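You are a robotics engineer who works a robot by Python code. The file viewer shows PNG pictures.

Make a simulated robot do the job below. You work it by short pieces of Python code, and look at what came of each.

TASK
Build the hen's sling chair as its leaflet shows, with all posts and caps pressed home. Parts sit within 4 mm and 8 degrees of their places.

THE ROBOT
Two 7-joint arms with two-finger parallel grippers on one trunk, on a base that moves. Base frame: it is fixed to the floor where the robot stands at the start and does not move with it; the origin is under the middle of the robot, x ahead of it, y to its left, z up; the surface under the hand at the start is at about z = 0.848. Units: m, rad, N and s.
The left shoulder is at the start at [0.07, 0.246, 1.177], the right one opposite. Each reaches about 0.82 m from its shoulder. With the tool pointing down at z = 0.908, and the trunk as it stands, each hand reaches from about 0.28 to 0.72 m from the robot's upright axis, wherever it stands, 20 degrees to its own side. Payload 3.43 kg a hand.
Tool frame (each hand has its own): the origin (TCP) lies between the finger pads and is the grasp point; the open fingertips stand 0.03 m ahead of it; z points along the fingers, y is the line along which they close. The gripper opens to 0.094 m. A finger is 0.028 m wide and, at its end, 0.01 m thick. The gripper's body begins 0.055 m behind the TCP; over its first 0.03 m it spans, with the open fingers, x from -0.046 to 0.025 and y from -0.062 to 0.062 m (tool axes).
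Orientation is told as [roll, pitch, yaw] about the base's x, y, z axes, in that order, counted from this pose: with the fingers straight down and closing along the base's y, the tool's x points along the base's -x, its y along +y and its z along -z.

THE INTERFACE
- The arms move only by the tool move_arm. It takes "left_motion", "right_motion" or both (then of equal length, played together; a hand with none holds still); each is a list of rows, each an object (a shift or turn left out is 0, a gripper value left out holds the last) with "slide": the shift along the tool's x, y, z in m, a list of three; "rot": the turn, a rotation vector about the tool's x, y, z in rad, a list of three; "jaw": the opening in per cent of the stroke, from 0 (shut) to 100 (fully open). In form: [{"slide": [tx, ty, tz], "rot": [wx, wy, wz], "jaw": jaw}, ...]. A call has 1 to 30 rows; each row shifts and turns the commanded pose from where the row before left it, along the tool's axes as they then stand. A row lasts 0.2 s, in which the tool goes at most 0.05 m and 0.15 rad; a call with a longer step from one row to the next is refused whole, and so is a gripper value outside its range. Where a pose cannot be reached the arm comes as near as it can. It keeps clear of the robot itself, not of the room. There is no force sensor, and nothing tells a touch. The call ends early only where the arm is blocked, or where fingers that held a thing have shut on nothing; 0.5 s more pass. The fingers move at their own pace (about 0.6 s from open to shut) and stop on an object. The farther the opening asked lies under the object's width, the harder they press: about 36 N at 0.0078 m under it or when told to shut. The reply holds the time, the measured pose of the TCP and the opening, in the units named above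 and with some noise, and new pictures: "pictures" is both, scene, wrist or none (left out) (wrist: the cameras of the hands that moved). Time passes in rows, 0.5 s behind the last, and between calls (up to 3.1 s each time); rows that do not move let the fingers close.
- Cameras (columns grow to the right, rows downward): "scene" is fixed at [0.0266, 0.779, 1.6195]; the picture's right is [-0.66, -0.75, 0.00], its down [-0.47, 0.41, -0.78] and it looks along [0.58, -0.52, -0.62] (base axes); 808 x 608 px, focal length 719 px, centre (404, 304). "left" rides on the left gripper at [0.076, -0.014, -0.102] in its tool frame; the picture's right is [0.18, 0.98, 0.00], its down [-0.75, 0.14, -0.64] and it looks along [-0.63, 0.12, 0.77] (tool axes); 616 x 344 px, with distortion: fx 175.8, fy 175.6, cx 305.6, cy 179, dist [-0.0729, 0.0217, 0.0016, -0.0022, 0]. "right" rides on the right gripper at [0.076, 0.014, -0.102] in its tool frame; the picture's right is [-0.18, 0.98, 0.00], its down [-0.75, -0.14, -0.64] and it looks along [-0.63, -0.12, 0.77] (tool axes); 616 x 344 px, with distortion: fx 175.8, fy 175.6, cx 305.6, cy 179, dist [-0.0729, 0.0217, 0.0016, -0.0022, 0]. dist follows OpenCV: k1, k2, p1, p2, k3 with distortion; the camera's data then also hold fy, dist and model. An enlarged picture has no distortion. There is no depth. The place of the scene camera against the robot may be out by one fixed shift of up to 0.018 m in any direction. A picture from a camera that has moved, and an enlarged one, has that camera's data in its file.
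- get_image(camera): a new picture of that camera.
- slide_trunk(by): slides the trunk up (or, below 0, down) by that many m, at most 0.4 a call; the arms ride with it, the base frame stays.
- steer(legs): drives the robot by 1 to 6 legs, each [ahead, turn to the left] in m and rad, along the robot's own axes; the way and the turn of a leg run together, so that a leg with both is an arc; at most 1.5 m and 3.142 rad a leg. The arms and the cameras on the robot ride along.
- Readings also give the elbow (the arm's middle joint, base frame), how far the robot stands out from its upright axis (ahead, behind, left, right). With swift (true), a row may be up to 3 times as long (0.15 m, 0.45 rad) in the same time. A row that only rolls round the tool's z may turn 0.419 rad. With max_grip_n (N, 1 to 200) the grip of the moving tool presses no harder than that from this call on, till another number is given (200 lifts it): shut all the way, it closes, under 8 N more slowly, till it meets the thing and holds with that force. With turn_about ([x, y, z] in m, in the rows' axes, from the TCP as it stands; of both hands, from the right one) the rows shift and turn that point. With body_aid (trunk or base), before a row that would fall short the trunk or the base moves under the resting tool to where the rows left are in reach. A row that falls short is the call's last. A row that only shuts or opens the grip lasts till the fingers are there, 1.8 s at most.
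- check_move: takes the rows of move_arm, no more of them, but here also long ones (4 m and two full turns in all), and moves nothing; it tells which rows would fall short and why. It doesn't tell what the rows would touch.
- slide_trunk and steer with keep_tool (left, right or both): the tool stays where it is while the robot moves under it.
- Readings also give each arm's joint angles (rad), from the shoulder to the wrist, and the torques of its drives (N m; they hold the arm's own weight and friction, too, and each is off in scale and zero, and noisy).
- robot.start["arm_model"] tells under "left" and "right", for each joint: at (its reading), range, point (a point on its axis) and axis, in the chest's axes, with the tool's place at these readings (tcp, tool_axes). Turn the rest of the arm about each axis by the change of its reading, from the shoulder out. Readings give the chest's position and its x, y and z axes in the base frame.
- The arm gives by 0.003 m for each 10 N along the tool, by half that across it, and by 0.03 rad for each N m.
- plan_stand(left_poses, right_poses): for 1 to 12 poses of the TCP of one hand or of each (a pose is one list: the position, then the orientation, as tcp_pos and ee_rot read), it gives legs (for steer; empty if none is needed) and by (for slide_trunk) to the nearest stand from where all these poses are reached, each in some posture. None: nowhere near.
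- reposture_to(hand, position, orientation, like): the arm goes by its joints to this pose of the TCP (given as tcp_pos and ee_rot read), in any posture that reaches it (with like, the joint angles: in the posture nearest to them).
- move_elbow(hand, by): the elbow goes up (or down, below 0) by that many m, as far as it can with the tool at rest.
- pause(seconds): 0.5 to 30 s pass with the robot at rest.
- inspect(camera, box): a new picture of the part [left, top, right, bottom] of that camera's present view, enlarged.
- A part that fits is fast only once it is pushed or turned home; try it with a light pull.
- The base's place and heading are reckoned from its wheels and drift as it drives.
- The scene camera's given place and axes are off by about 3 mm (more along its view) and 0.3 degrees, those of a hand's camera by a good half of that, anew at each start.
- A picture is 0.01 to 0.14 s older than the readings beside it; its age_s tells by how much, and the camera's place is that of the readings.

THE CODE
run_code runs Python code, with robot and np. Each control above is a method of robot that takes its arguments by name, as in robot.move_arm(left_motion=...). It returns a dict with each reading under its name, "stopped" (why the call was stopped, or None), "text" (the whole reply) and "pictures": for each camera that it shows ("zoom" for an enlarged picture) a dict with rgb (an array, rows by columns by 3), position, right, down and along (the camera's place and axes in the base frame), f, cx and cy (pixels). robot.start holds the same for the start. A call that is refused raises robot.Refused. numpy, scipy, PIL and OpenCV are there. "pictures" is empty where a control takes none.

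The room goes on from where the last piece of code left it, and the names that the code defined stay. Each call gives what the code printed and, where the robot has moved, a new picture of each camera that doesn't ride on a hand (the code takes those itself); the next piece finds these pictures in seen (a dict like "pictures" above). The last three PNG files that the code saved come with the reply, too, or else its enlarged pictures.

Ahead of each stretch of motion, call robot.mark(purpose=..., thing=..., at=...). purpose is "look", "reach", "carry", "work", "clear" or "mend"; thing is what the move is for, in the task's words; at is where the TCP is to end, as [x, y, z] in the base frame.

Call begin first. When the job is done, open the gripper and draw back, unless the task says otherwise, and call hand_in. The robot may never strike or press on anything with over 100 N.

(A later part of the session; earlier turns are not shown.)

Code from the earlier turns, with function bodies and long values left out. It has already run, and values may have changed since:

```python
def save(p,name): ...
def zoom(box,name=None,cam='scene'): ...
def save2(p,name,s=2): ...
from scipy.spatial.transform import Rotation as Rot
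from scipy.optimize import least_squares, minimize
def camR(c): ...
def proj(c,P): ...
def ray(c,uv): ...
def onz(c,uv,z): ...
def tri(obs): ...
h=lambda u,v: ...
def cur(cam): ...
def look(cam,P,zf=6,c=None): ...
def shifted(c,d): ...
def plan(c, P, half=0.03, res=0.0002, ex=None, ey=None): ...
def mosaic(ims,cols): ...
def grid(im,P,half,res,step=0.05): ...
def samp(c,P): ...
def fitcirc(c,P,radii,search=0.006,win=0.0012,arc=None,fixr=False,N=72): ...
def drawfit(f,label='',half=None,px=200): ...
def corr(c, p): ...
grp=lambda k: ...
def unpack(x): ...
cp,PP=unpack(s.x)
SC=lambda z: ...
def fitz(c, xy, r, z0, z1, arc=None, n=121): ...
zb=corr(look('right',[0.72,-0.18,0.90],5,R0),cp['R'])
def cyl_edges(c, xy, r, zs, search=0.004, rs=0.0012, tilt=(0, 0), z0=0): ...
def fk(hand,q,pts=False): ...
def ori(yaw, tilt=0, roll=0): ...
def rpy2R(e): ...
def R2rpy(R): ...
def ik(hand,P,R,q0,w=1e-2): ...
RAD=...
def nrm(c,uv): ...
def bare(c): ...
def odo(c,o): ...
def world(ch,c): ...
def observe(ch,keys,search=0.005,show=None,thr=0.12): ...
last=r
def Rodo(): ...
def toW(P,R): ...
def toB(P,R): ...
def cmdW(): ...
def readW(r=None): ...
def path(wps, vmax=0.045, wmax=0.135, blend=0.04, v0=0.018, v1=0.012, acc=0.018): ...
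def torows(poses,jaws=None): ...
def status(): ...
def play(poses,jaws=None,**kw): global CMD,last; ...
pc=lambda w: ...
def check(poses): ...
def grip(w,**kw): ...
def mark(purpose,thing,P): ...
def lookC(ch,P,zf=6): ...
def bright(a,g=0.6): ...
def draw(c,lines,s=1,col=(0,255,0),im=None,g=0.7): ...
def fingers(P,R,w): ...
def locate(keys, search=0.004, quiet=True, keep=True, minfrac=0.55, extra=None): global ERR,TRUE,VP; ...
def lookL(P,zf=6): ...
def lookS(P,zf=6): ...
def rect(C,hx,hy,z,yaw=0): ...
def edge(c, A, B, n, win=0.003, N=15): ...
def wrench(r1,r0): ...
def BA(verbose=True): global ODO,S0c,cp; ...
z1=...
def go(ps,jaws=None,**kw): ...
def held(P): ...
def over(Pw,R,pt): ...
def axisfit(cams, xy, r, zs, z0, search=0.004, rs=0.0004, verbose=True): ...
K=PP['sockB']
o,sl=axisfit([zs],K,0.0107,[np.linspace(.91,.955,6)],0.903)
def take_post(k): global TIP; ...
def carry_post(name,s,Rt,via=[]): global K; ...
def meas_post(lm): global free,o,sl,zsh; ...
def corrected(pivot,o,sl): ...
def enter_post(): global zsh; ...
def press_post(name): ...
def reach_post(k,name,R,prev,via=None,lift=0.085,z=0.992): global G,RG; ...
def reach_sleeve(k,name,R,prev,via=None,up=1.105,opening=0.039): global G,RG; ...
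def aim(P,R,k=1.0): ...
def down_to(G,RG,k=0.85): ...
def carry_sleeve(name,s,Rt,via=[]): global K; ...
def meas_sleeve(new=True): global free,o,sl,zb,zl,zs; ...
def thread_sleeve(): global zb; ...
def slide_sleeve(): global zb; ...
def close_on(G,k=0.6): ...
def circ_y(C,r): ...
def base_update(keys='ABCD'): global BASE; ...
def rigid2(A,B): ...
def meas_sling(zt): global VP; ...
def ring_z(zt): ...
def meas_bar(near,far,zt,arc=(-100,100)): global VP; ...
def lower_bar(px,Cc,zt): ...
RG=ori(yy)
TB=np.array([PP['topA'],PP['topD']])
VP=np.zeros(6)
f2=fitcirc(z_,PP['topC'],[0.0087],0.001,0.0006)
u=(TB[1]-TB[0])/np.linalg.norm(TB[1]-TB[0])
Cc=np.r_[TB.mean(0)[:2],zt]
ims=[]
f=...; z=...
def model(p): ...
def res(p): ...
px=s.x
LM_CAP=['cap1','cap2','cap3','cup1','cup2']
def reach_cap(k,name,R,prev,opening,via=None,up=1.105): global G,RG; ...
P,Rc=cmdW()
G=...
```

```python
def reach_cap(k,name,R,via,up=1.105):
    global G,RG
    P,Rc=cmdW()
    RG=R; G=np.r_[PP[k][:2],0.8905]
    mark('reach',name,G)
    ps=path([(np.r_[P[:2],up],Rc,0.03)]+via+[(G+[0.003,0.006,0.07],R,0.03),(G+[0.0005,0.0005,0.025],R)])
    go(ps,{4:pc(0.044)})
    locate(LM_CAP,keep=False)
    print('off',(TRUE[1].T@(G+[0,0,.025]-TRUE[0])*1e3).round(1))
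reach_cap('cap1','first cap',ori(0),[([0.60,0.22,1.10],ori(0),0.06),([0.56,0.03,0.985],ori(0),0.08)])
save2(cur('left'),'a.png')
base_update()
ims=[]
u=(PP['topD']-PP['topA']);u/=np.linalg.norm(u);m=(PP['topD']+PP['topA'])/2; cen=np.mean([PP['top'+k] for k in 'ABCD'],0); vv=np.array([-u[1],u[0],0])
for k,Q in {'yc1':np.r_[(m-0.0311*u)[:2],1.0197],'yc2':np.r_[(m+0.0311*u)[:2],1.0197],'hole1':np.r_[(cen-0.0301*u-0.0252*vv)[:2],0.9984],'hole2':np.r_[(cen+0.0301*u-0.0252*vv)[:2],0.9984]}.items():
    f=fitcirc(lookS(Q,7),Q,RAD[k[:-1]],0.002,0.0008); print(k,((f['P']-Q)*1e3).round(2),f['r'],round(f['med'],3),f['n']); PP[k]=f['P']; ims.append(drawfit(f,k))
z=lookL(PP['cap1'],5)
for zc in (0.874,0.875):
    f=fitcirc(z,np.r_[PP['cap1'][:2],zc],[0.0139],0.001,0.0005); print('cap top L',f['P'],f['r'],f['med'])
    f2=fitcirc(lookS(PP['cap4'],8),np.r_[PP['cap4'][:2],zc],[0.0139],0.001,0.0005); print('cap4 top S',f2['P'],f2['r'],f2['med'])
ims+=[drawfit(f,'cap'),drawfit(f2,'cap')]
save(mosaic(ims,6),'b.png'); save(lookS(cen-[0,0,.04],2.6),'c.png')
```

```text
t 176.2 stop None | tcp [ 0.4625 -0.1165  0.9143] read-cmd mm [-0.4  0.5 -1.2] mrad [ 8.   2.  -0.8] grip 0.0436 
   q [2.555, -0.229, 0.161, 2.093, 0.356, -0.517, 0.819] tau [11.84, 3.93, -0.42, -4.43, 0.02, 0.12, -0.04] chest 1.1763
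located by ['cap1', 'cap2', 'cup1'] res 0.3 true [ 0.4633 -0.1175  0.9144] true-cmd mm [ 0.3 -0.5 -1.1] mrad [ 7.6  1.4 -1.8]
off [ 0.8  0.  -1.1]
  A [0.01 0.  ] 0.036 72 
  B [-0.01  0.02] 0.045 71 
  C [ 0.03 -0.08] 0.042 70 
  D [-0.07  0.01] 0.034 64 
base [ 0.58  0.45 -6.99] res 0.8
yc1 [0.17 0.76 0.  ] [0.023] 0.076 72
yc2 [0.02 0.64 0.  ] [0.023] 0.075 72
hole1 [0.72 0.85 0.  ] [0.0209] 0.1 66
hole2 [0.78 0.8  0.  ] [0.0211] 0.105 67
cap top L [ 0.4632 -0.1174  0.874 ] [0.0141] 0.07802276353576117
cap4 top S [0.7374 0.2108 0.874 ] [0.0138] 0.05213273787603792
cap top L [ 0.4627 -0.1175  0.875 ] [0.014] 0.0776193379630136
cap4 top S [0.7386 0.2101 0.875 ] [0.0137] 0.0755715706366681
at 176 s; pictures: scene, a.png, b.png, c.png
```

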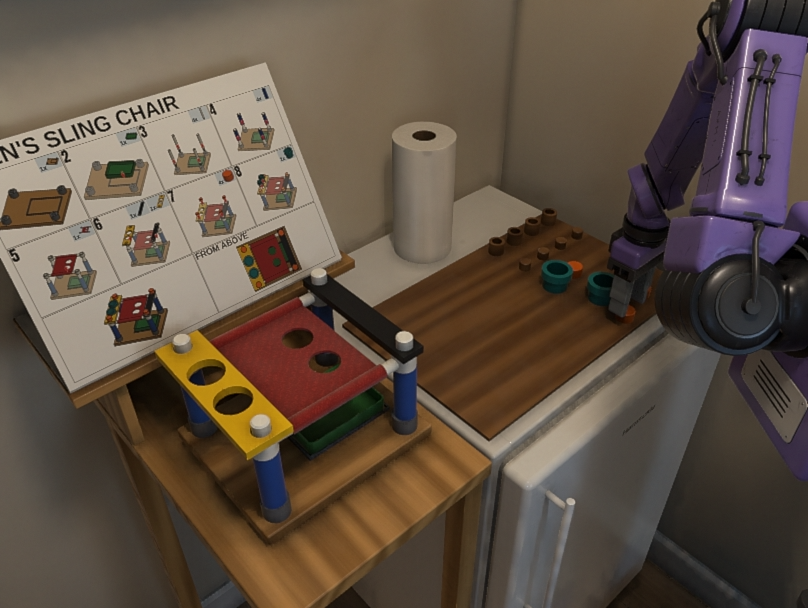

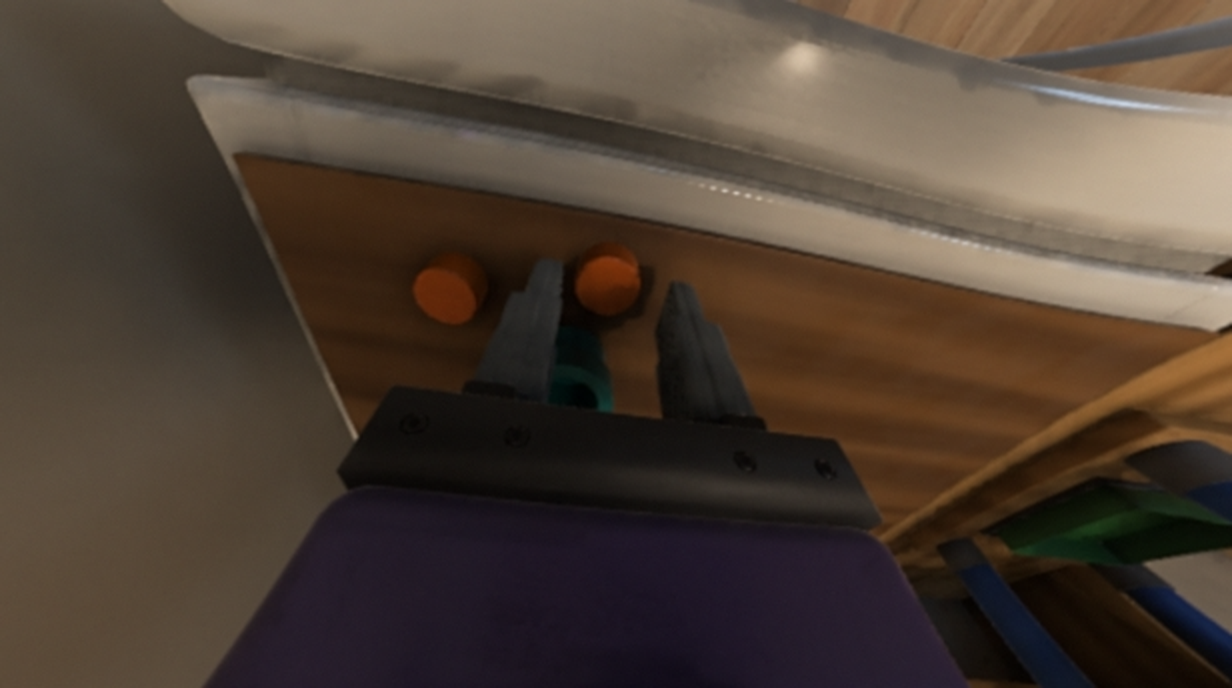

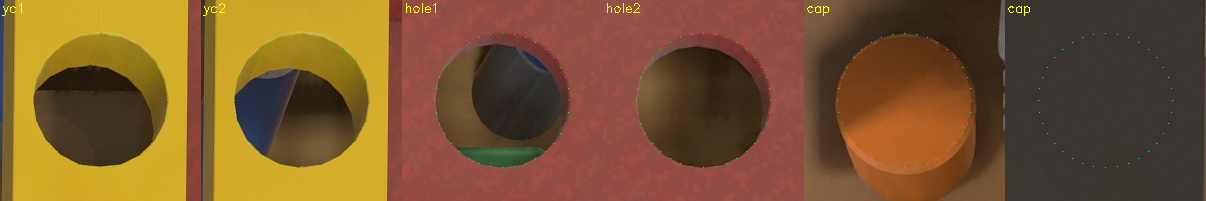

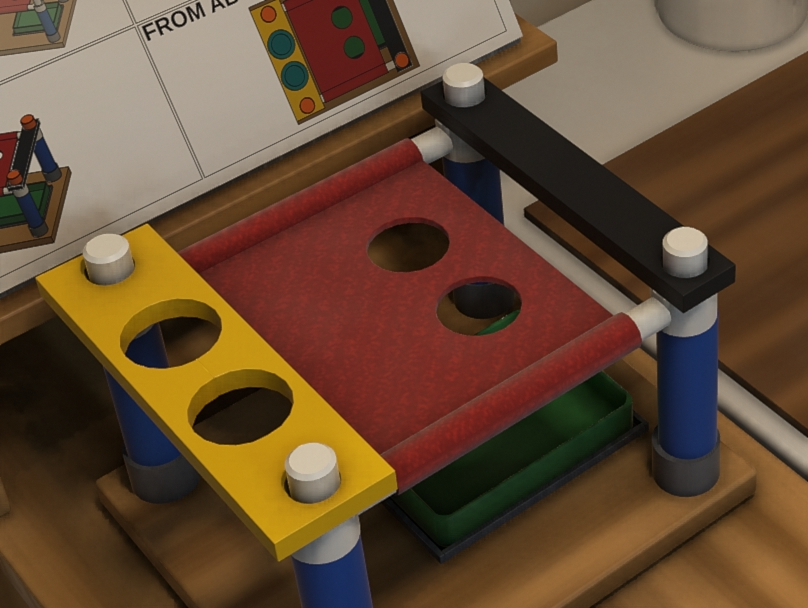

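```python
def take_cap(k):
    global CAPT
    Pt,Rt=aim(G,RG,0.6); P,R=cmdW()
    ps=[(np.r_[Pt[:2],P[2]+(Pt[2]-P[2])*t],Rt) for t in (0.3,0.75,1)]
    play(ps+[ps[-1]],{3:0})
    assert 0.026<last['left_grip_width']<0.032
    LM_CAP.remove(k); locate(LM_CAP,keep=False)
    Q=np.r_[PP[k][:2],0.875]; z=lookL(Q,5); f=fitcirc(z,Q,[0.014],0.002,0.0005); print('cap',((f['P']-Q)*1e3).round(2),f['r'],round(f['med'],3),f['n'])
    CAPT=held(f['P']); print('in tool',CAPT,'axis',TRUE[1].T@[0,0,1.]); save(draw(z,[],2),'c.png')
    return TRUE[1].T@[0,0,1.]
def carry_cap(name,s,Rt,via):
    global K
    K=PP['top'+s]; P,R=cmdW(); Ht=over(K+[0,0,0.018+0.006],Rt,CAPT)-[0,0,0.0005]
    mark('carry',name,Ht-[0,0,0.02])
    ps=path([(P+[0,0,0.075],R,0.035)]+via+[(Ht+[0,0,0.028],Rt,0.025),(Ht,Rt)],v0=0.014)
    go(ps)
AXc=take_cap('cap1')
carry_cap('first cap','B',ori(8),[([0.555,0.04,0.99],ori(2),0.08),([0.56,0.20,1.10],ori(5),0.06)])
free=last
save2(cur('left'),'a.png')
locate(['topA','topD','topC','hole1','hole2','yc1','yc2'],search=0.003,quiet=False,keep=False)
print('cap by hand',((TRUE[0]+TRUE[1]@CAPT-K)*1e3).round(2),'axis',TRUE[1]@AXc)
zs=lookS(K+[0,0,.01],9); save(zs,'b.png')
```

```text
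t 178.1 stop None | tcp [ 0.4618 -0.1165  0.8887] read-cmd mm [-0.5  0.7 -2.5] mrad [ 7.5  0.8 -1.9] grip 0.0282 
   q [2.477, -0.237, 0.154, 2.073, 0.344, -0.443, 0.792] tau [12.38, 3.58, -0.3, -3.57, 0.01, 0.09, -0.03] chest 1.1763
located by ['cap2'] res 0.2 true [ 0.4612 -0.117   0.8884] true-cmd mm [-1.1  0.2 -2.8] mrad [ 7.3  1.4 -2.4]
cap [-0.85  1.14  0.  ] [0.0144] 0.06 50
in tool [-0.0005  0.0006  0.0134] axis [ 0.0006  0.0028 -1.    ]
t 181.9 stop None | tcp [0.523  0.319  1.0728] read-cmd mm [-0.1  0.6  1.5] mrad [ 2.2  6.4 -5.5] grip 0.0282 
   q [2.719, -0.044, -1.276, 2.178, 0.812, -1.105, -0.504] tau [5.72, -6.48, -2.72, -5.4, 0.02, 0.07, -0.03] chest 1.1759
topA [0.37 1.39] [8.74] 0.029 54 REJ
hole1 [0.52 1.39] [20.67] 0.115 42 REJ
yc1 [0.65 0.7 ] [22.96] 0.086 55 REJ
located by [] res None true [0.523  0.319  1.0728] true-cmd mm [-0.1  0.6  1.5] mrad [ 2.2  6.4 -5.5]
cap by hand [-0.13  0.64 25.02] axis [0.0054 0.0005 1.    ]
at 182 s; pictures: scene, c.png, a.png, b.png
```

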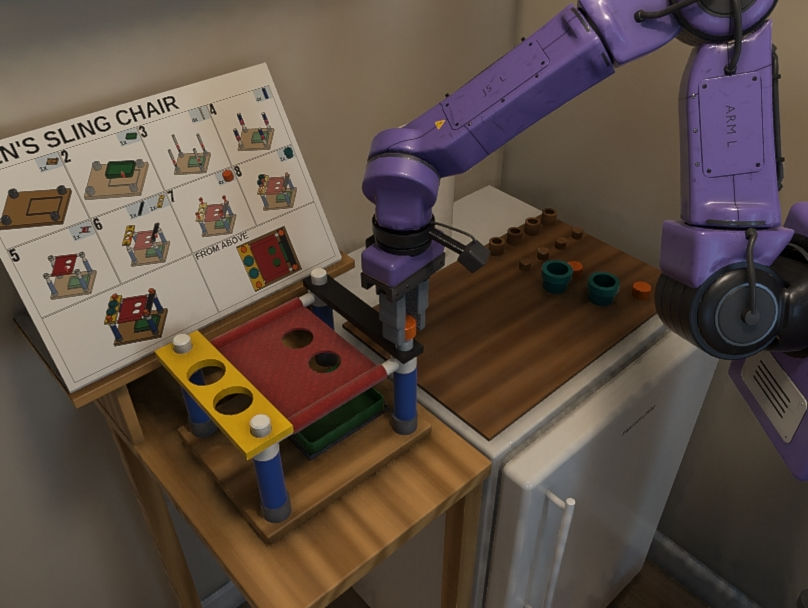

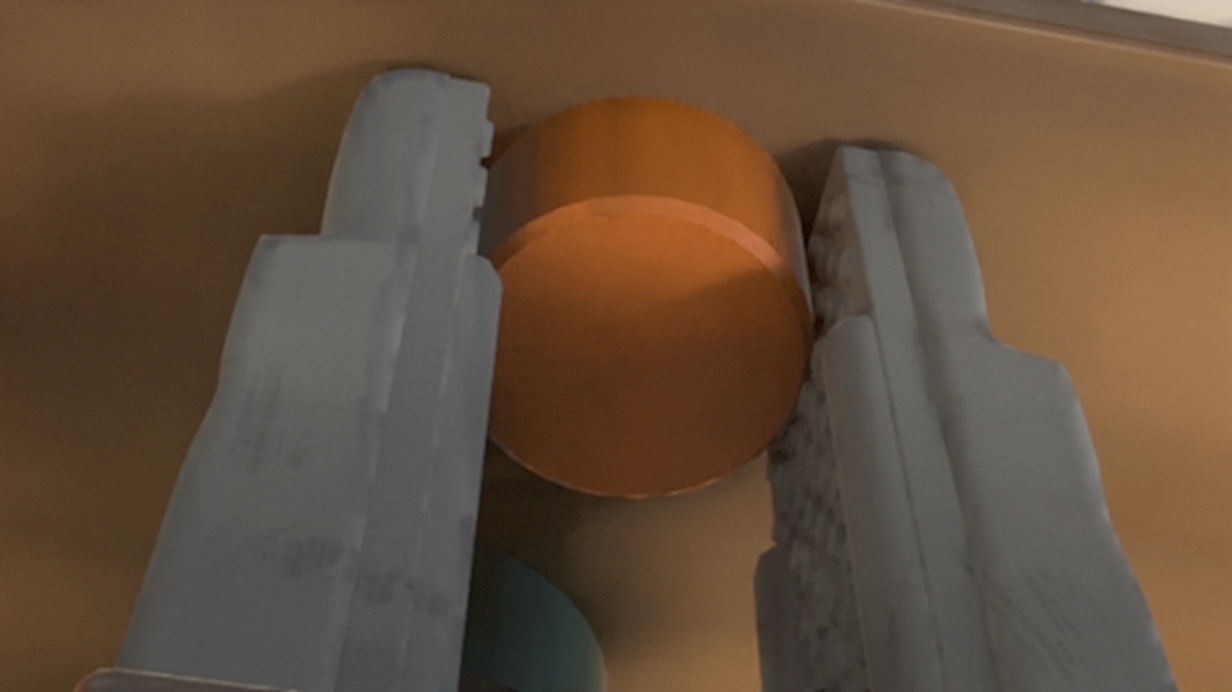

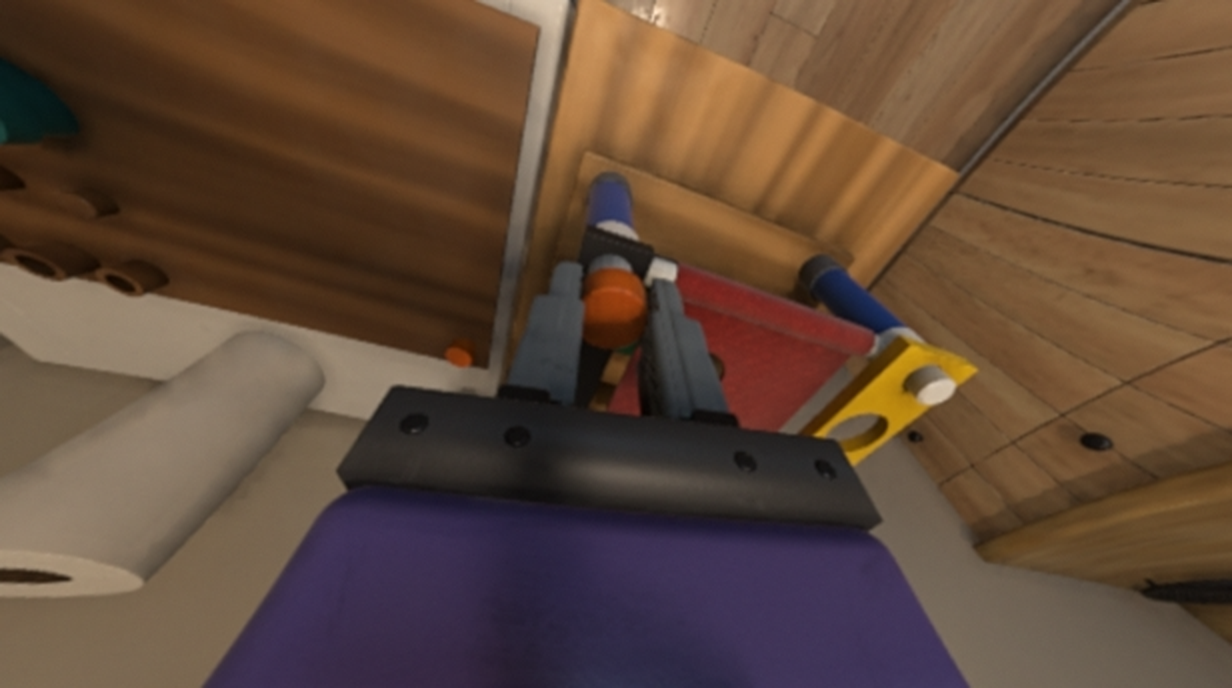

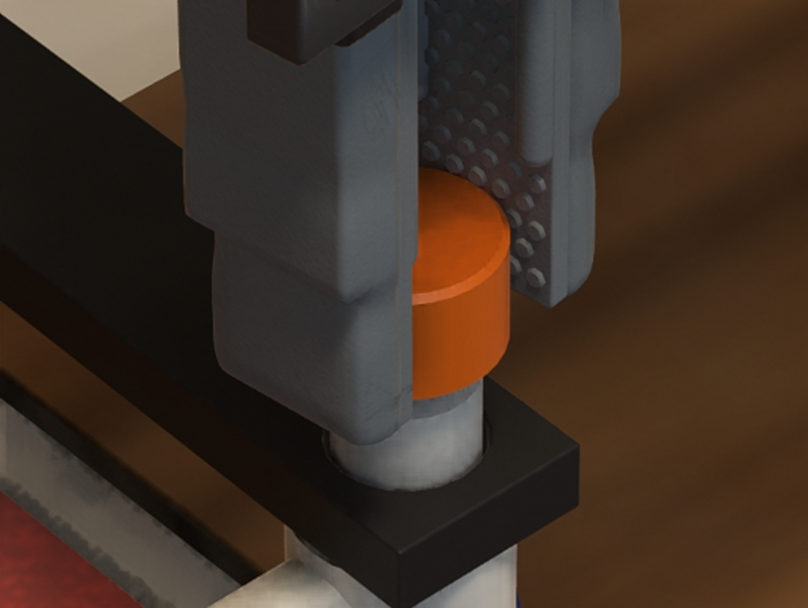

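```python
def front(c,Q,half=80):
    a=np.degrees(np.arctan2(*(c['position']-Q)[1::-1])); return (a-half,a+half)
def locate(keys,search=0.003,quiet=True,keep=False):
    global VP,TRUE,ERR
    raw=cur('left'); c=world('L',raw); obs={}
    for k in 'ABCD': PP['foot'+k]=np.r_[PP['sock'+k][:2],0.8697]
    RAD['foot']=[0.018]
    for k in keys:
        q=(PP[k]-c['position'])@camR(c).T; u,v=proj(c,PP[k]); H,W=raw['rgb'].shape[:2]
        if q[2]<0.03 or not(8<u<W-8 and 5<v<H-8): continue
        if 170<u<440 and v>195+(u-195)*0.1: continue
        rr=RAD[k[:-1]]; ring=PP[k]+rr[0]*1.4*np.array([[np.cos(t),np.sin(t),0] for t in np.linspace(0,6.28,16)]); ext=np.ptp(proj(c,ring),axis=0)
        z=world('L',look('left',PP[k],max(1.2,min(6,W/ext[0]/1.1,H/ext[1]/1.1)),c))
        ft=k.startswith('foot')
        try: f=fitcirc(z,PP[k],rr,search,0.0008,arc=front(z,PP[k]) if ft else None,fixr=ft)
        except Exception: continue
        ok=f['med']<0.1 and f['n']>0.62*72*len(rr) and abs(f['r']-rr).max()<0.0004
        if not quiet: print(' ',k,((f['P']-PP[k])[:2]*1e3).round(2),(f['r']*1e3).round(2),round(f['med'],3),f['n'],'' if ok else 'REJ')
        if ok: obs[k]=nrm(z,f['uv'])
    def res(p):
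        cc=corr(c,p);M=camR(cc);out=[]
        for k,uv in obs.items():
            q=M@(PP[k]-cc['position']); out+=list((q[:2]/q[2]-uv)*q[2]/(0.0005 if k.startswith('cap') else 0.00015))
        return np.r_[out,p[:3]/0.0012,p[3:]/0.002]
    s=least_squares(res,np.zeros(6),x_scale=1e-3,loss='soft_l1',f_scale=2); VP=s.x
    cc=corr(c,VP); P,R=readW(); dR=camR(cc).T@camR(c); TRUE=(cc['position']+dR@(P-c['position']),dR@R)
    Pc,Rc=cmdW(); ERR=(TRUE[0]-Pc,Rot.from_matrix(TRUE[1]@Rc.T).as_rotvec())
    print('located by',list(obs),'res',np.abs(s.fun[:-6]).max().round(1) if obs else None,'true',TRUE[0].round(4),'true-cmd mm',(ERR[0]*1e3).round(1),'mrad',(ERR[1]*1e3).round(1))
LM_CH=['topA','topB','topC','topD','footA','footB','footC','footD','hole1','hole2','yc1','yc2','cap4']
def circ(C,r): return [np.array(C)+r*np.array([np.cos(t),np.sin(t),0]) for t in np.linspace(0,6.283,60)]
def meas_cap(s,arcS=(5,85)):
    global o,zb
    locate([k for k in LM_CH if k!='top'+s],quiet=False)
    Q=TRUE[0]+TRUE[1]@(CAPT-0.018*AXc); print('bottom by hand',((Q-K)*1e3).round(2),'axis',TRUE[1]@AXc)
    zl=lookL(Q,5); zs=lookS(Q,9); a=np.mean(front(zs,Q))
    fl=fitcirc(zl,Q,[0.015],0.002,0.0007,arc=front(zl,Q,50),fixr=True); fs=fitcirc(zs,Q,[0.015],0.002,0.0007,arc=(a+arcS[0],a+arcS[1]),fixr=True)
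    for f in (fl,fs): print('  ',((f['P']-K)*1e3).round(2),round(f['med'],3),f['n'])
    B,e=tri([(zl,fl['uv']),(zs,fs['uv'])]); print('bottom by both',((B-K)*1e3).round(2),(e*1e3).round(2))
    o=(B-K)[:2]; zb=B[2]
    L=[circ(B,.015),circ(B+[0,0,.018],.014)]; L2=[circ(K-[0,0,.0021],.0107),circ(K-[0,0,.0147],.0107)]
    save(draw(zl,L2,2,(0,0,255),draw(zl,L,2)),'a.png'); save(draw(zs,L2,1,(0,0,255),draw(zs,L,1)),'b.png')
meas_cap('B')
```

```text
topA [0.38 1.39] [8.73] 0.034 53 
  footA [0.42 0.47] [18.] 0.049 72 
  footB [0.61 0.37] [18.] 0.036 72 
  footC [-1.07  2.79] [18.] 0.129 17 REJ
  footD [-0.84 -0.91] [18.] 0.039 10 REJ
  hole1 [0.38 1.41] [20.59] 0.126 40 REJ
  yc1 [0.63 0.71] [22.95] 0.071 55 
  cap4 [1.32 0.11] [14.81] 0.108 68 REJ
located by ['topA', 'footA', 'footB', 'yc1'] res 2.2 true [0.5227 0.3186 1.0723] true-cmd mm [-0.3  0.2  1. ] mrad [ 2.8  7.  -5.9]
bottom by hand [-0.54  0.27  6.49] axis [ 0.0061 -0.0001  1.    ]
   [-0.18  0.72  6.49] 0.038 69
   [-0.74  1.34  6.49] 0.036 71
bottom by both [0.03 0.8  5.8 ] [0.15 0.15]
at 182 s; pictures: a.png, b.png
```

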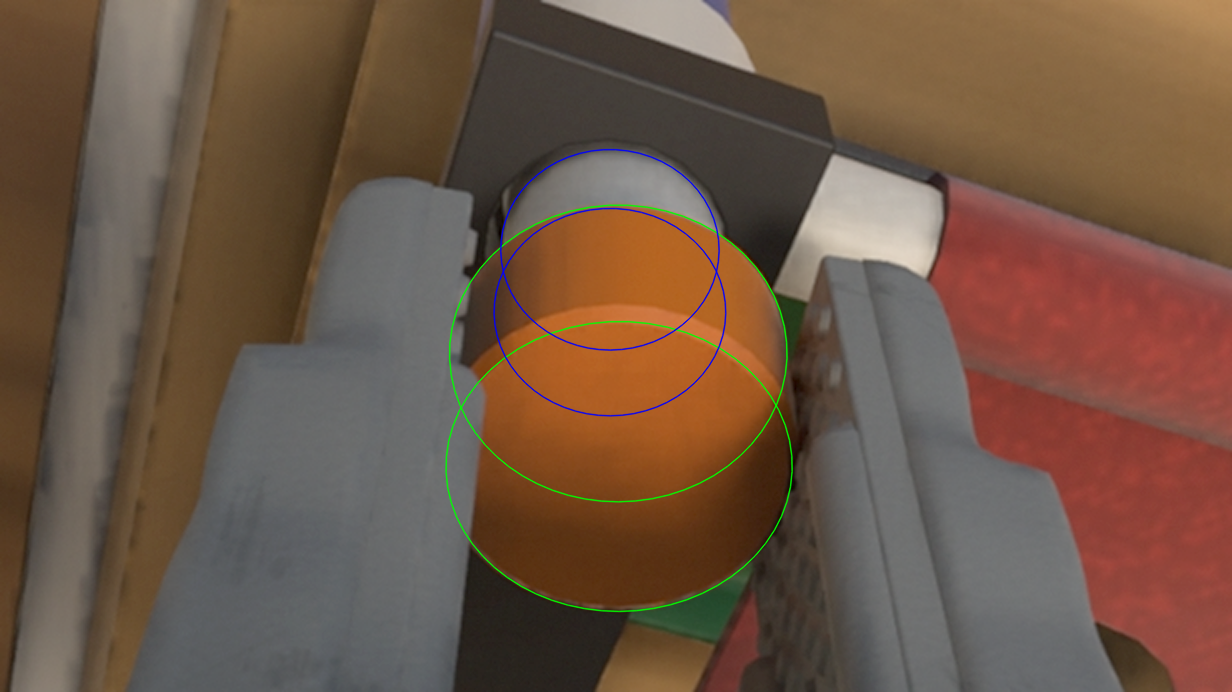

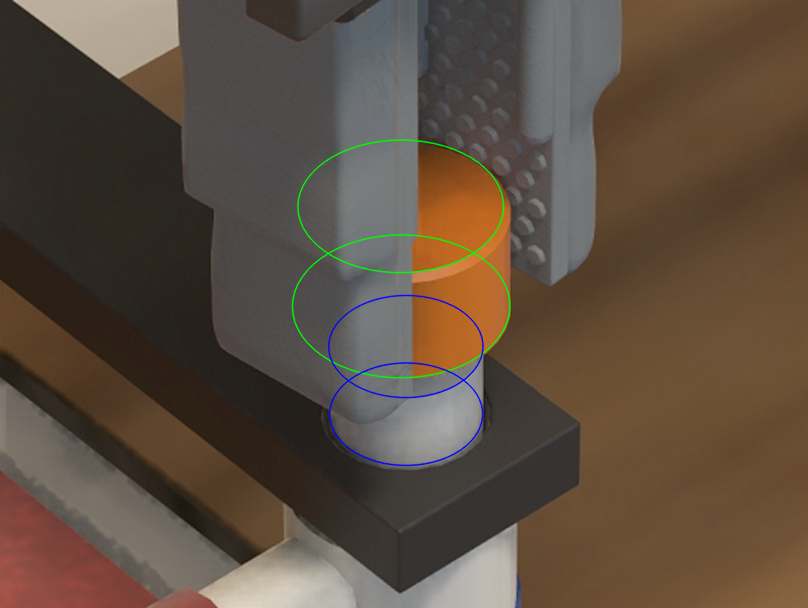

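```python
def cap_bottom(arcS=(5,80),lo=1.016,hi=1.042):
    zs=lookS(K,9); t=fitz(zs,K,0.015,lo,hi,arc=arcS,n=int((hi-lo)/0.0001)+1); save(zs,'b.png'); return t
def enter_cap(slope=(0,0)):
    global zb
    P1,R1=corrected(np.r_[K[:2],zb],0.85*o,np.array(slope)); D=zb-1.0344+0.0065; z0=readW()[0][2]
    play([(P1-[0,0,d*D],R1) for d in (0.08,0.35,0.65,1)])
    t=cap_bottom(lo=1.022,hi=1.037); print(wrench(last,free),'by reading',zb-(z0-readW()[0][2]),t[:3]); zb=t[0][0]
    return zb<1.031
enter_cap((0.004,0))
```

```text
t 183.3 stop None | tcp [0.5228 0.3178 1.0604] read-cmd mm [-0.1  0.1  1.4] mrad [3.5 0.5 2.6] grip 0.0282 
   q [2.714, -0.024, -1.258, 2.196, 0.817, -1.051, -0.527] tau [5.85, -5.47, -2.69, -5.88, 0.06, 0.08, -0.05] chest 1.1759
[-2.96 -2.88  1.56  0.59 -0.49  0.02] by reading 1.0277996645680412 [(np.float64(1.0276), 52.7), (np.float64(1.0241), 10.5), (np.float64(1.0237), 6.7)]
at 183 s; pictures: scene, b.png
```

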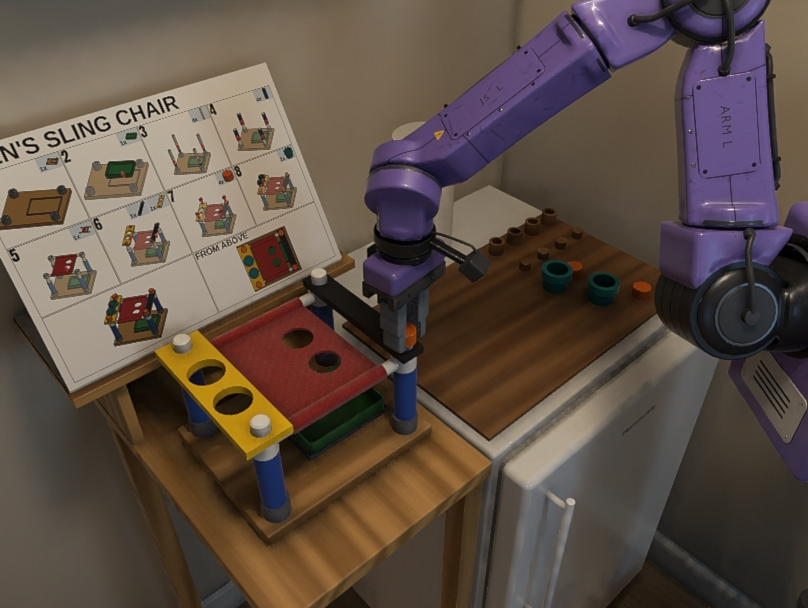

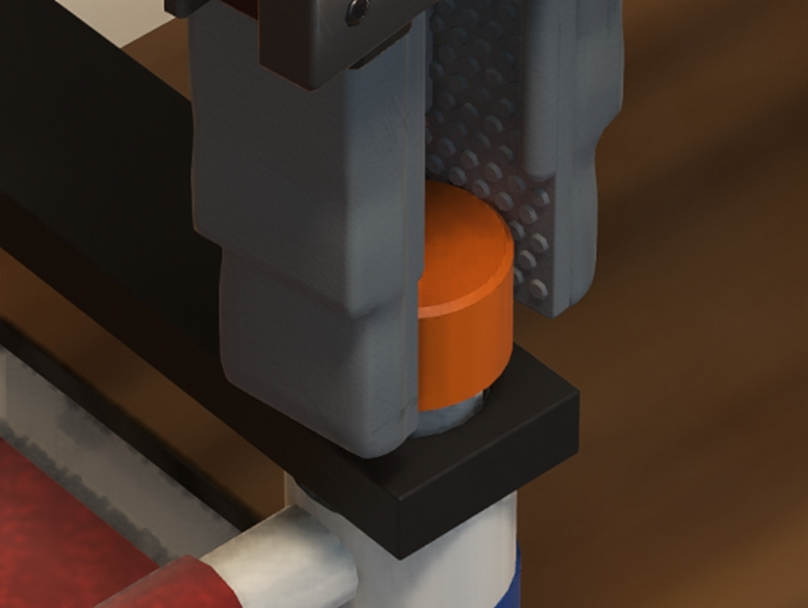

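```python
def press_cap(name,over_=0.0085):
    global z1
    P,R=cmdW(); D=zb-1.0199; Zc=readW()[0][2]-0.0008-D; D=P[2]-Zc
    mark('work',name,[P[0],P[1],Zc])
    play([(P-[0,0,d],R) for d in (0.5*D,D,D+over_/2,D+over_)]); z1=readW()[0][2]
    t=cap_bottom(hi=1.032); print(wrench(last,free),'bottom',t[:3]); save(lookS(K,12),'a.png')
    return t[0][0]
def pull_cap():
    P,R=cmdW(); play([(np.r_[P[:2],z],R) for z in (z1-0.003,z1+0.0016)])
    t=cap_bottom(hi=1.032); print(wrench(last,free),'after pull: bottom',t[:3],'tcp rose',round((readW()[0][2]-z1)*1e3,1))
b=press_cap('first cap')
if b<1.021: pull_cap()
```

```text
t 184.5 stop None | tcp [0.5214 0.3189 1.0541] read-cmd mm [-1.5  1.2 10.7] mrad [ 5.1 -3.4  2.6] grip 0.0282 
   q [2.71, 0.0, -1.25, 2.196, 0.817, -1.018, -0.545] tau [2.79, -0.19, 0.51, -0.27, -0.03, -0.15, -0.07] chest 1.1765
[-1.47  0.15 22.12  0.13 -0.39  0.04] bottom [(np.float64(1.0206), 56.2), (np.float64(1.0161), 8.2), (np.float64(1.0163), 7.3)]
t 185.2 stop None | tcp [0.5216 0.319  1.0542] read-cmd mm [-1.3  1.3 -1.5] mrad [ 3.7 -0.5  3.6] grip 0.0282 
   q [2.717, -0.012, -1.251, 2.203, 0.813, -1.026, -0.538] tau [6.62, -8.32, -3.57, -7.71, -0.05, 0.2, 0.0] chest 1.1758
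[-2.09 -1.04 -6.88  0.   -0.39 -0.03] after pull: bottom [(np.float64(1.0206), 58.7), (np.float64(1.0163), 7.8), (np.float64(1.0227), 2.3)] tcp rose 0.1
at 185 s; pictures: scene, a.png, b.png
```

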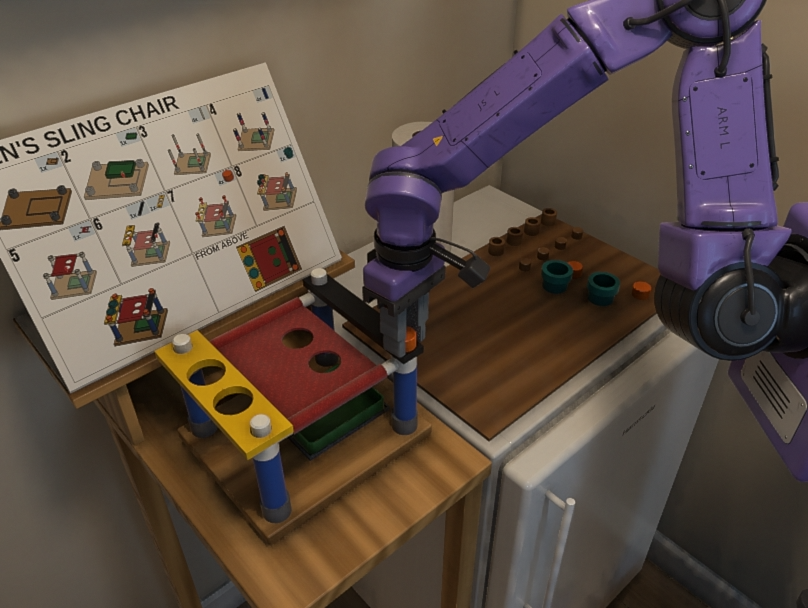

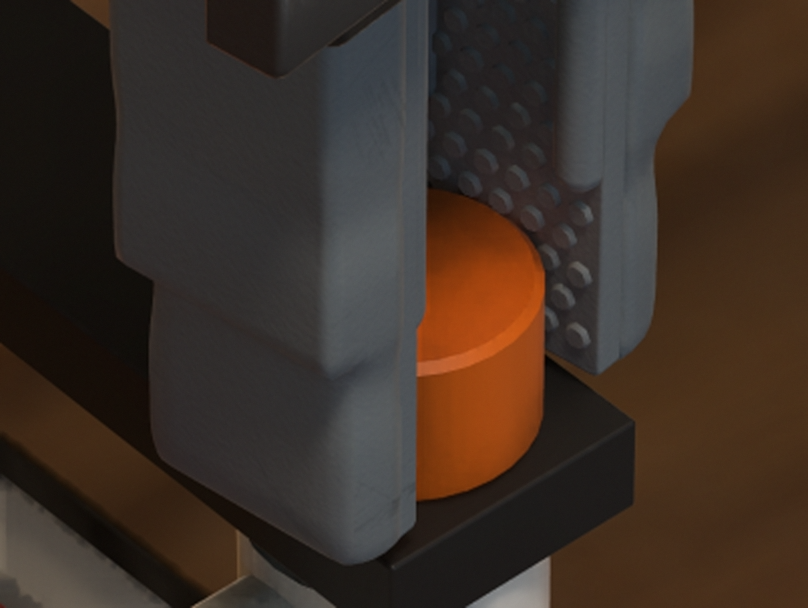

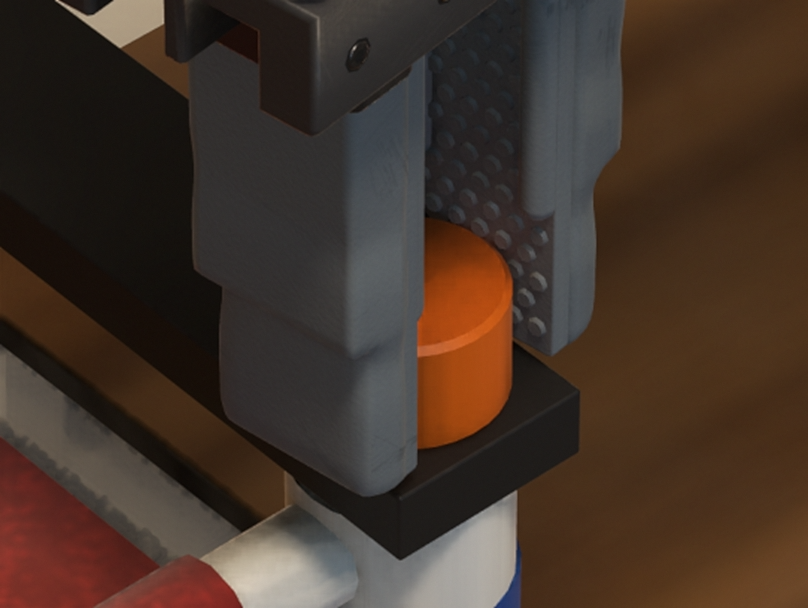

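```python
def let_go(name,w):
    mark('clear',name,np.r_[cmdW()[0][:2],1.10]); grip(w)
let_go('first cap',0.044); LM_CH.remove('topB')
reach_cap('cap2','second cap',ori(8),[([0.555,0.20,1.10],ori(8),0.06),([0.55,0.02,0.985],ori(8),0.08)])
save2(cur('left'),'a.png')
base_update()
print(cap_bottom((-70,70),hi=1.03)[:2],fitz(lookS(K,9),K,0.015,1.03,1.045)[:2])
```

```text
t 185.8 stop None | tcp [0.5224 0.3169 1.0573] read-cmd mm [-0.4 -0.8  1.6] mrad [ 4.7 -0.4  3.6] grip 0.0439 
   q [2.717, -0.014, -1.255, 2.197, 0.812, -1.037, -0.531] tau [6.06, -5.76, -3.08, -5.48, 0.03, 0.07, -0.01] chest 1.1762
t 189.7 stop None | tcp [ 0.4807 -0.1905  0.9115] read-cmd mm [-0.1  0.1 -4. ] mrad [4.7 2.7 3.5] grip 0.0439 
   q [2.416, -0.234, 0.227, 1.806, 0.211, -0.679, 1.241] tau [13.66, 4.38, 0.01, -4.93, -0.01, 0.16, -0.06] chest 1.1761
located by ['cap2'] res 0.2 true [ 0.4812 -0.191   0.9117] true-cmd mm [ 0.4 -0.5 -3.8] mrad [4.5 2.5 3.4]
off [ 0.9  0.2 -3.8]
  A [-0.03 -0.03] 0.027 72 
  B [-0.   -0.02] 0.028 71 
  C [ 0.03 -0.09] 0.045 70 
  D [-0.09  0.02] 0.041 65 
base [ 0.56  0.43 -6.81] res 0.8
[(np.float64(1.0206), 53.0), (np.float64(1.0168), 4.0)] [(np.float64(1.0376), 37.5), (np.float64(1.0398), 7.9)]
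at 190 s; pictures: scene, a.png, b.png
```

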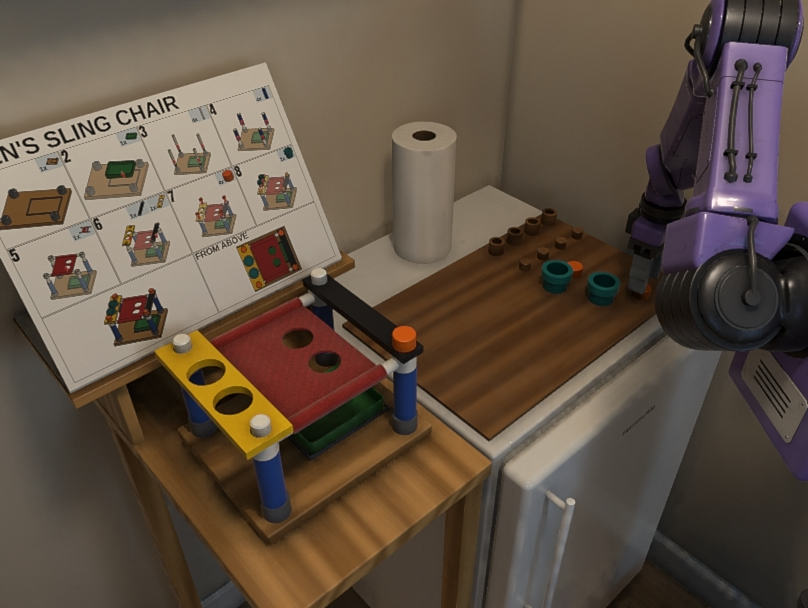

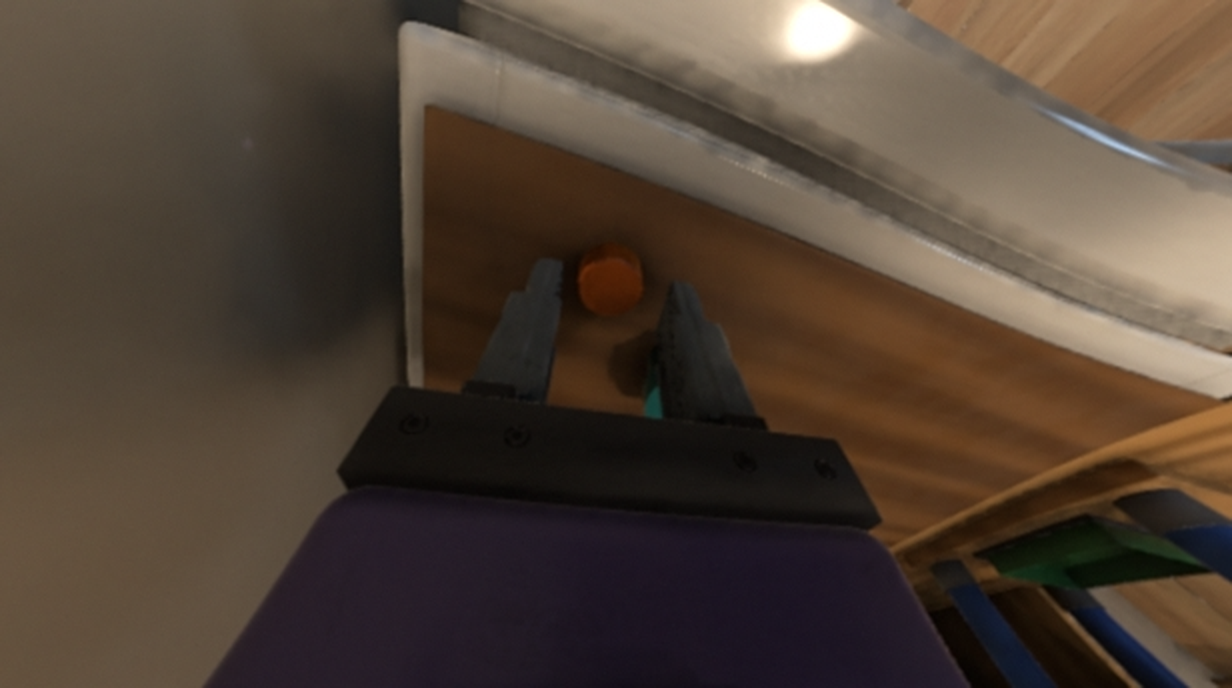

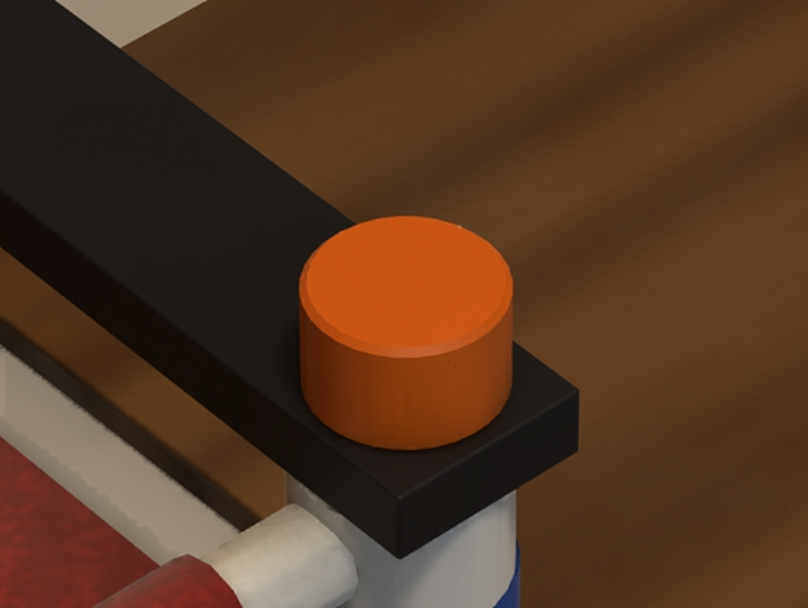

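```python
def take_cap(k):
    global CAPT
    Pt,Rt=aim(G,RG,0.6); Pt[2]=G[2]-ERR[0][2]+0.0005; P,R=cmdW()
    ps=[(np.r_[Pt[:2],P[2]+(Pt[2]-P[2])*t],Rt) for t in (0.3,0.75,1)]
    play(ps+[ps[-1]],{3:0})
    assert 0.026<last['left_grip_width']<0.032
    LM_CAP.remove(k); locate(LM_CAP,keep=False)
    Q=np.r_[PP[k][:2],0.857]; z=lookL(Q,5); f=fitcirc(z,Q,[0.015],0.003,0.0007,arc=front(z,Q,50),fixr=True); print('cap',((f['P']-Q)*1e3).round(2),round(f['med'],3),f['n'])
    CAPT=held(f['P']+[0,0,0.018]); print('in tool',CAPT,'axis',TRUE[1].T@[0,0,1.])
    return TRUE[1].T@[0,0,1.]
AXc=take_cap('cap2')
carry_cap('second cap','A',ori(20),[([0.555,0.03,0.99],ori(10),0.08),([0.575,0.20,1.105],ori(13),0.06)])
free=last
meas_cap('A')
```

```text
t 191.4 stop None | tcp [ 0.4805 -0.1901  0.8922] read-cmd mm [ 0.4  0.5 -2.6] mrad [8.4 4.3 1.6] grip 0.0282 
   q [2.361, -0.248, 0.215, 1.789, 0.201, -0.634, 1.225] tau [14.24, 3.31, 0.21, -4.79, 0.06, 0.08, 0.05] chest 1.1761
located by [] res None true [ 0.4805 -0.1901  0.8922] true-cmd mm [ 0.4  0.5 -2.6] mrad [8.4 4.3 1.6]
cap [1.18 0.88 0.  ] 0.029 71
in tool [-0.001  -0.0002  0.0172] axis [ 0.002  0.006 -1.   ]
t 196.4 stop None | tcp [0.5225 0.5283 1.0747] read-cmd mm [-1.7 -0.8 -0.4] mrad [4.1 0.4 1.1] grip 0.0282 
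   q [2.651, 0.531, -1.642, 1.587, 0.958, -1.333, -0.56] tau [2.72, -12.64, -4.48, -6.07, 0.07, 0.09, -0.02] chest 1.1764
  topC [ 1.64 -0.45] [8.76] 0.041 71 
  footA [0.39 0.48] [18.] 0.029 70 
  footB [0.58 0.3 ] [18.] 0.028 53 
  footC [0.9  0.48] [18.] 0.08 63 
  footD [ 1.33 -2.5 ] [18.] 0.155 29 REJ
  hole1 [0.57 0.07] [20.91] 0.071 68 
  hole2 [ 1.11 -0.07] [21.28] 0.109 65 REJ
  yc1 [-0.02  0.39] [23.34] 0.145 40 REJ
  cap4 [1.13 0.4 ] [14.76] 0.057 38 REJ
located by ['topC', 'footA', 'footB', 'footC', 'hole1'] res 1.0 true [0.5226 0.5281 1.074 ] true-cmd mm [-1.6 -1.  -1.1] mrad [ 2.6  2.  -0.2]
bottom by hand [-1.63 -0.96  4.4 ] axis [-0.002   0.0024  1.    ]
   [-0.76  1.01  4.4 ] 0.02 72
   [-0.61  0.72  4.4 ] 0.021 72
bottom by both [-0.96  0.89  4.81] [0. 0.]
at 196 s; pictures: scene, a.png, b.png
```

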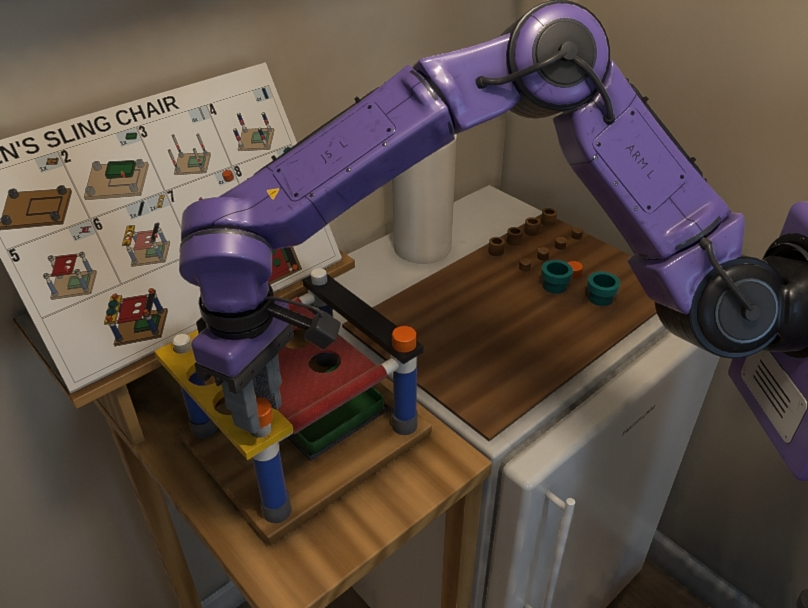

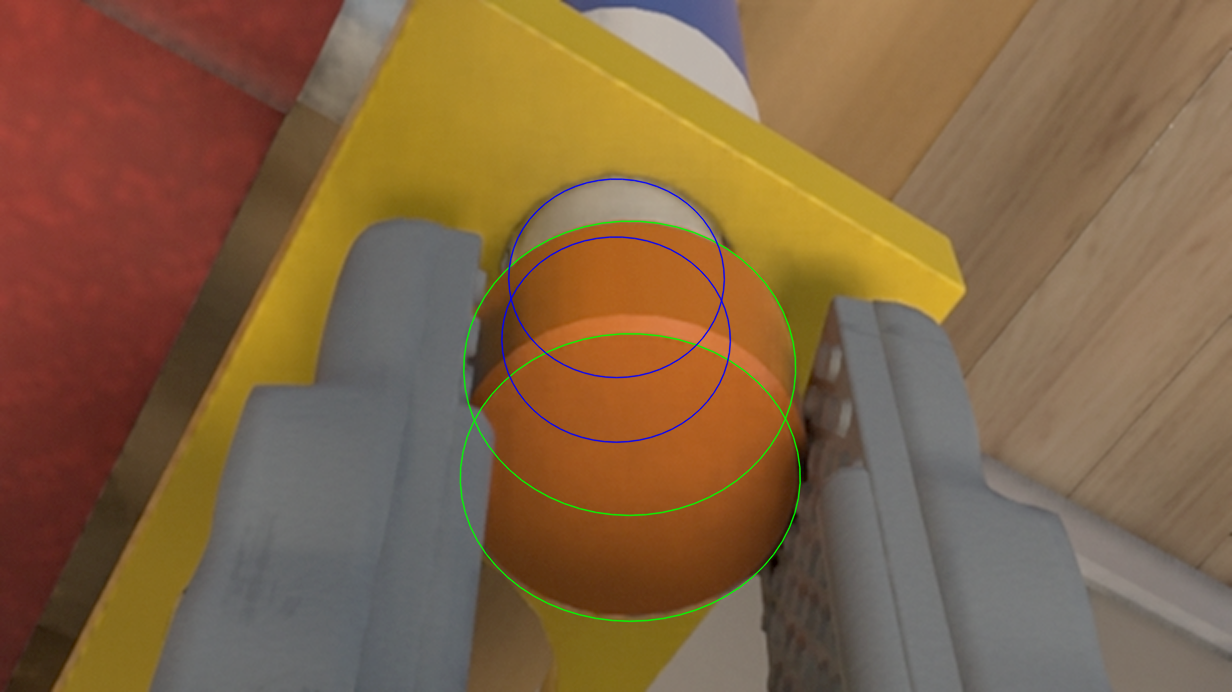

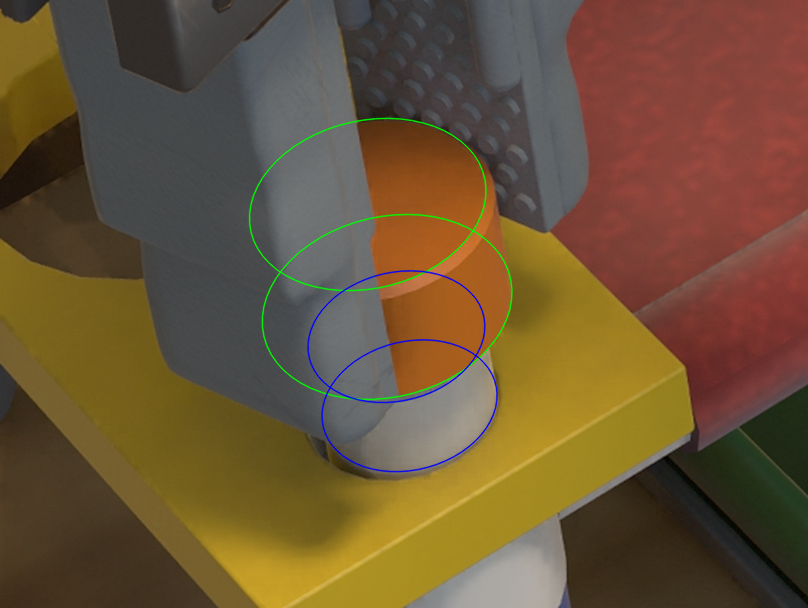

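```python
if enter_cap():
    b=press_cap('second cap',0.008)
    if b<1.0212: pull_cap()
```

```text
t 197.8 stop None | tcp [0.5269 0.5292 1.0635] read-cmd mm [ 1.8  0.9 -0.3] mrad [3.1 3.2 0.1] grip 0.0282 
   q [2.644, 0.543, -1.625, 1.597, 0.955, -1.302, -0.572] tau [2.8, -13.09, -4.36, -5.84, -0.04, 0.14, -0.03] chest 1.1763
[ 0.7   2.15 -0.   -0.52  0.06  0.01] by reading 1.028010186291066 [(np.float64(1.0289), 38.7), (np.float64(1.0248), 11.4), (np.float64(1.0244), 10.0)]
t 199.1 stop None | tcp [0.5259 0.5277 1.0561] read-cmd mm [ 0.8 -0.6 10.4] mrad [10.8 -3.5 -4.9] grip 0.0281 
   q [2.641, 0.559, -1.613, 1.6, 0.951, -1.267, -0.59] tau [3.37, -5.65, -0.78, -0.77, 0.02, -0.24, -0.01] chest 1.1775
[ 1.2   3.45 17.31 -0.28  0.1  -0.01] bottom [(np.float64(1.0198), 29.5), (np.float64(1.0206), 17.8), (np.float64(1.0202), 10.8)]
t 199.8 stop None | tcp [0.526  0.528  1.0561] read-cmd mm [ 0.9 -0.3 -1.6] mrad [6.2 3.3 0.1] grip 0.0279 
   q [2.644, 0.552, -1.616, 1.604, 0.946, -1.279, -0.583] tau [3.83, -14.88, -5.43, -7.6, 0.1, 0.31, 0.06] chest 1.1755
[-0.47 -0.32 -5.   -0.1   0.   -0.07] after pull: bottom [(np.float64(1.0198), 32.2), (np.float64(1.0206), 25.0), (np.float64(1.0162), 9.3)] tcp rose 0.0
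at 200 s; pictures: scene, a.png, b.png
```

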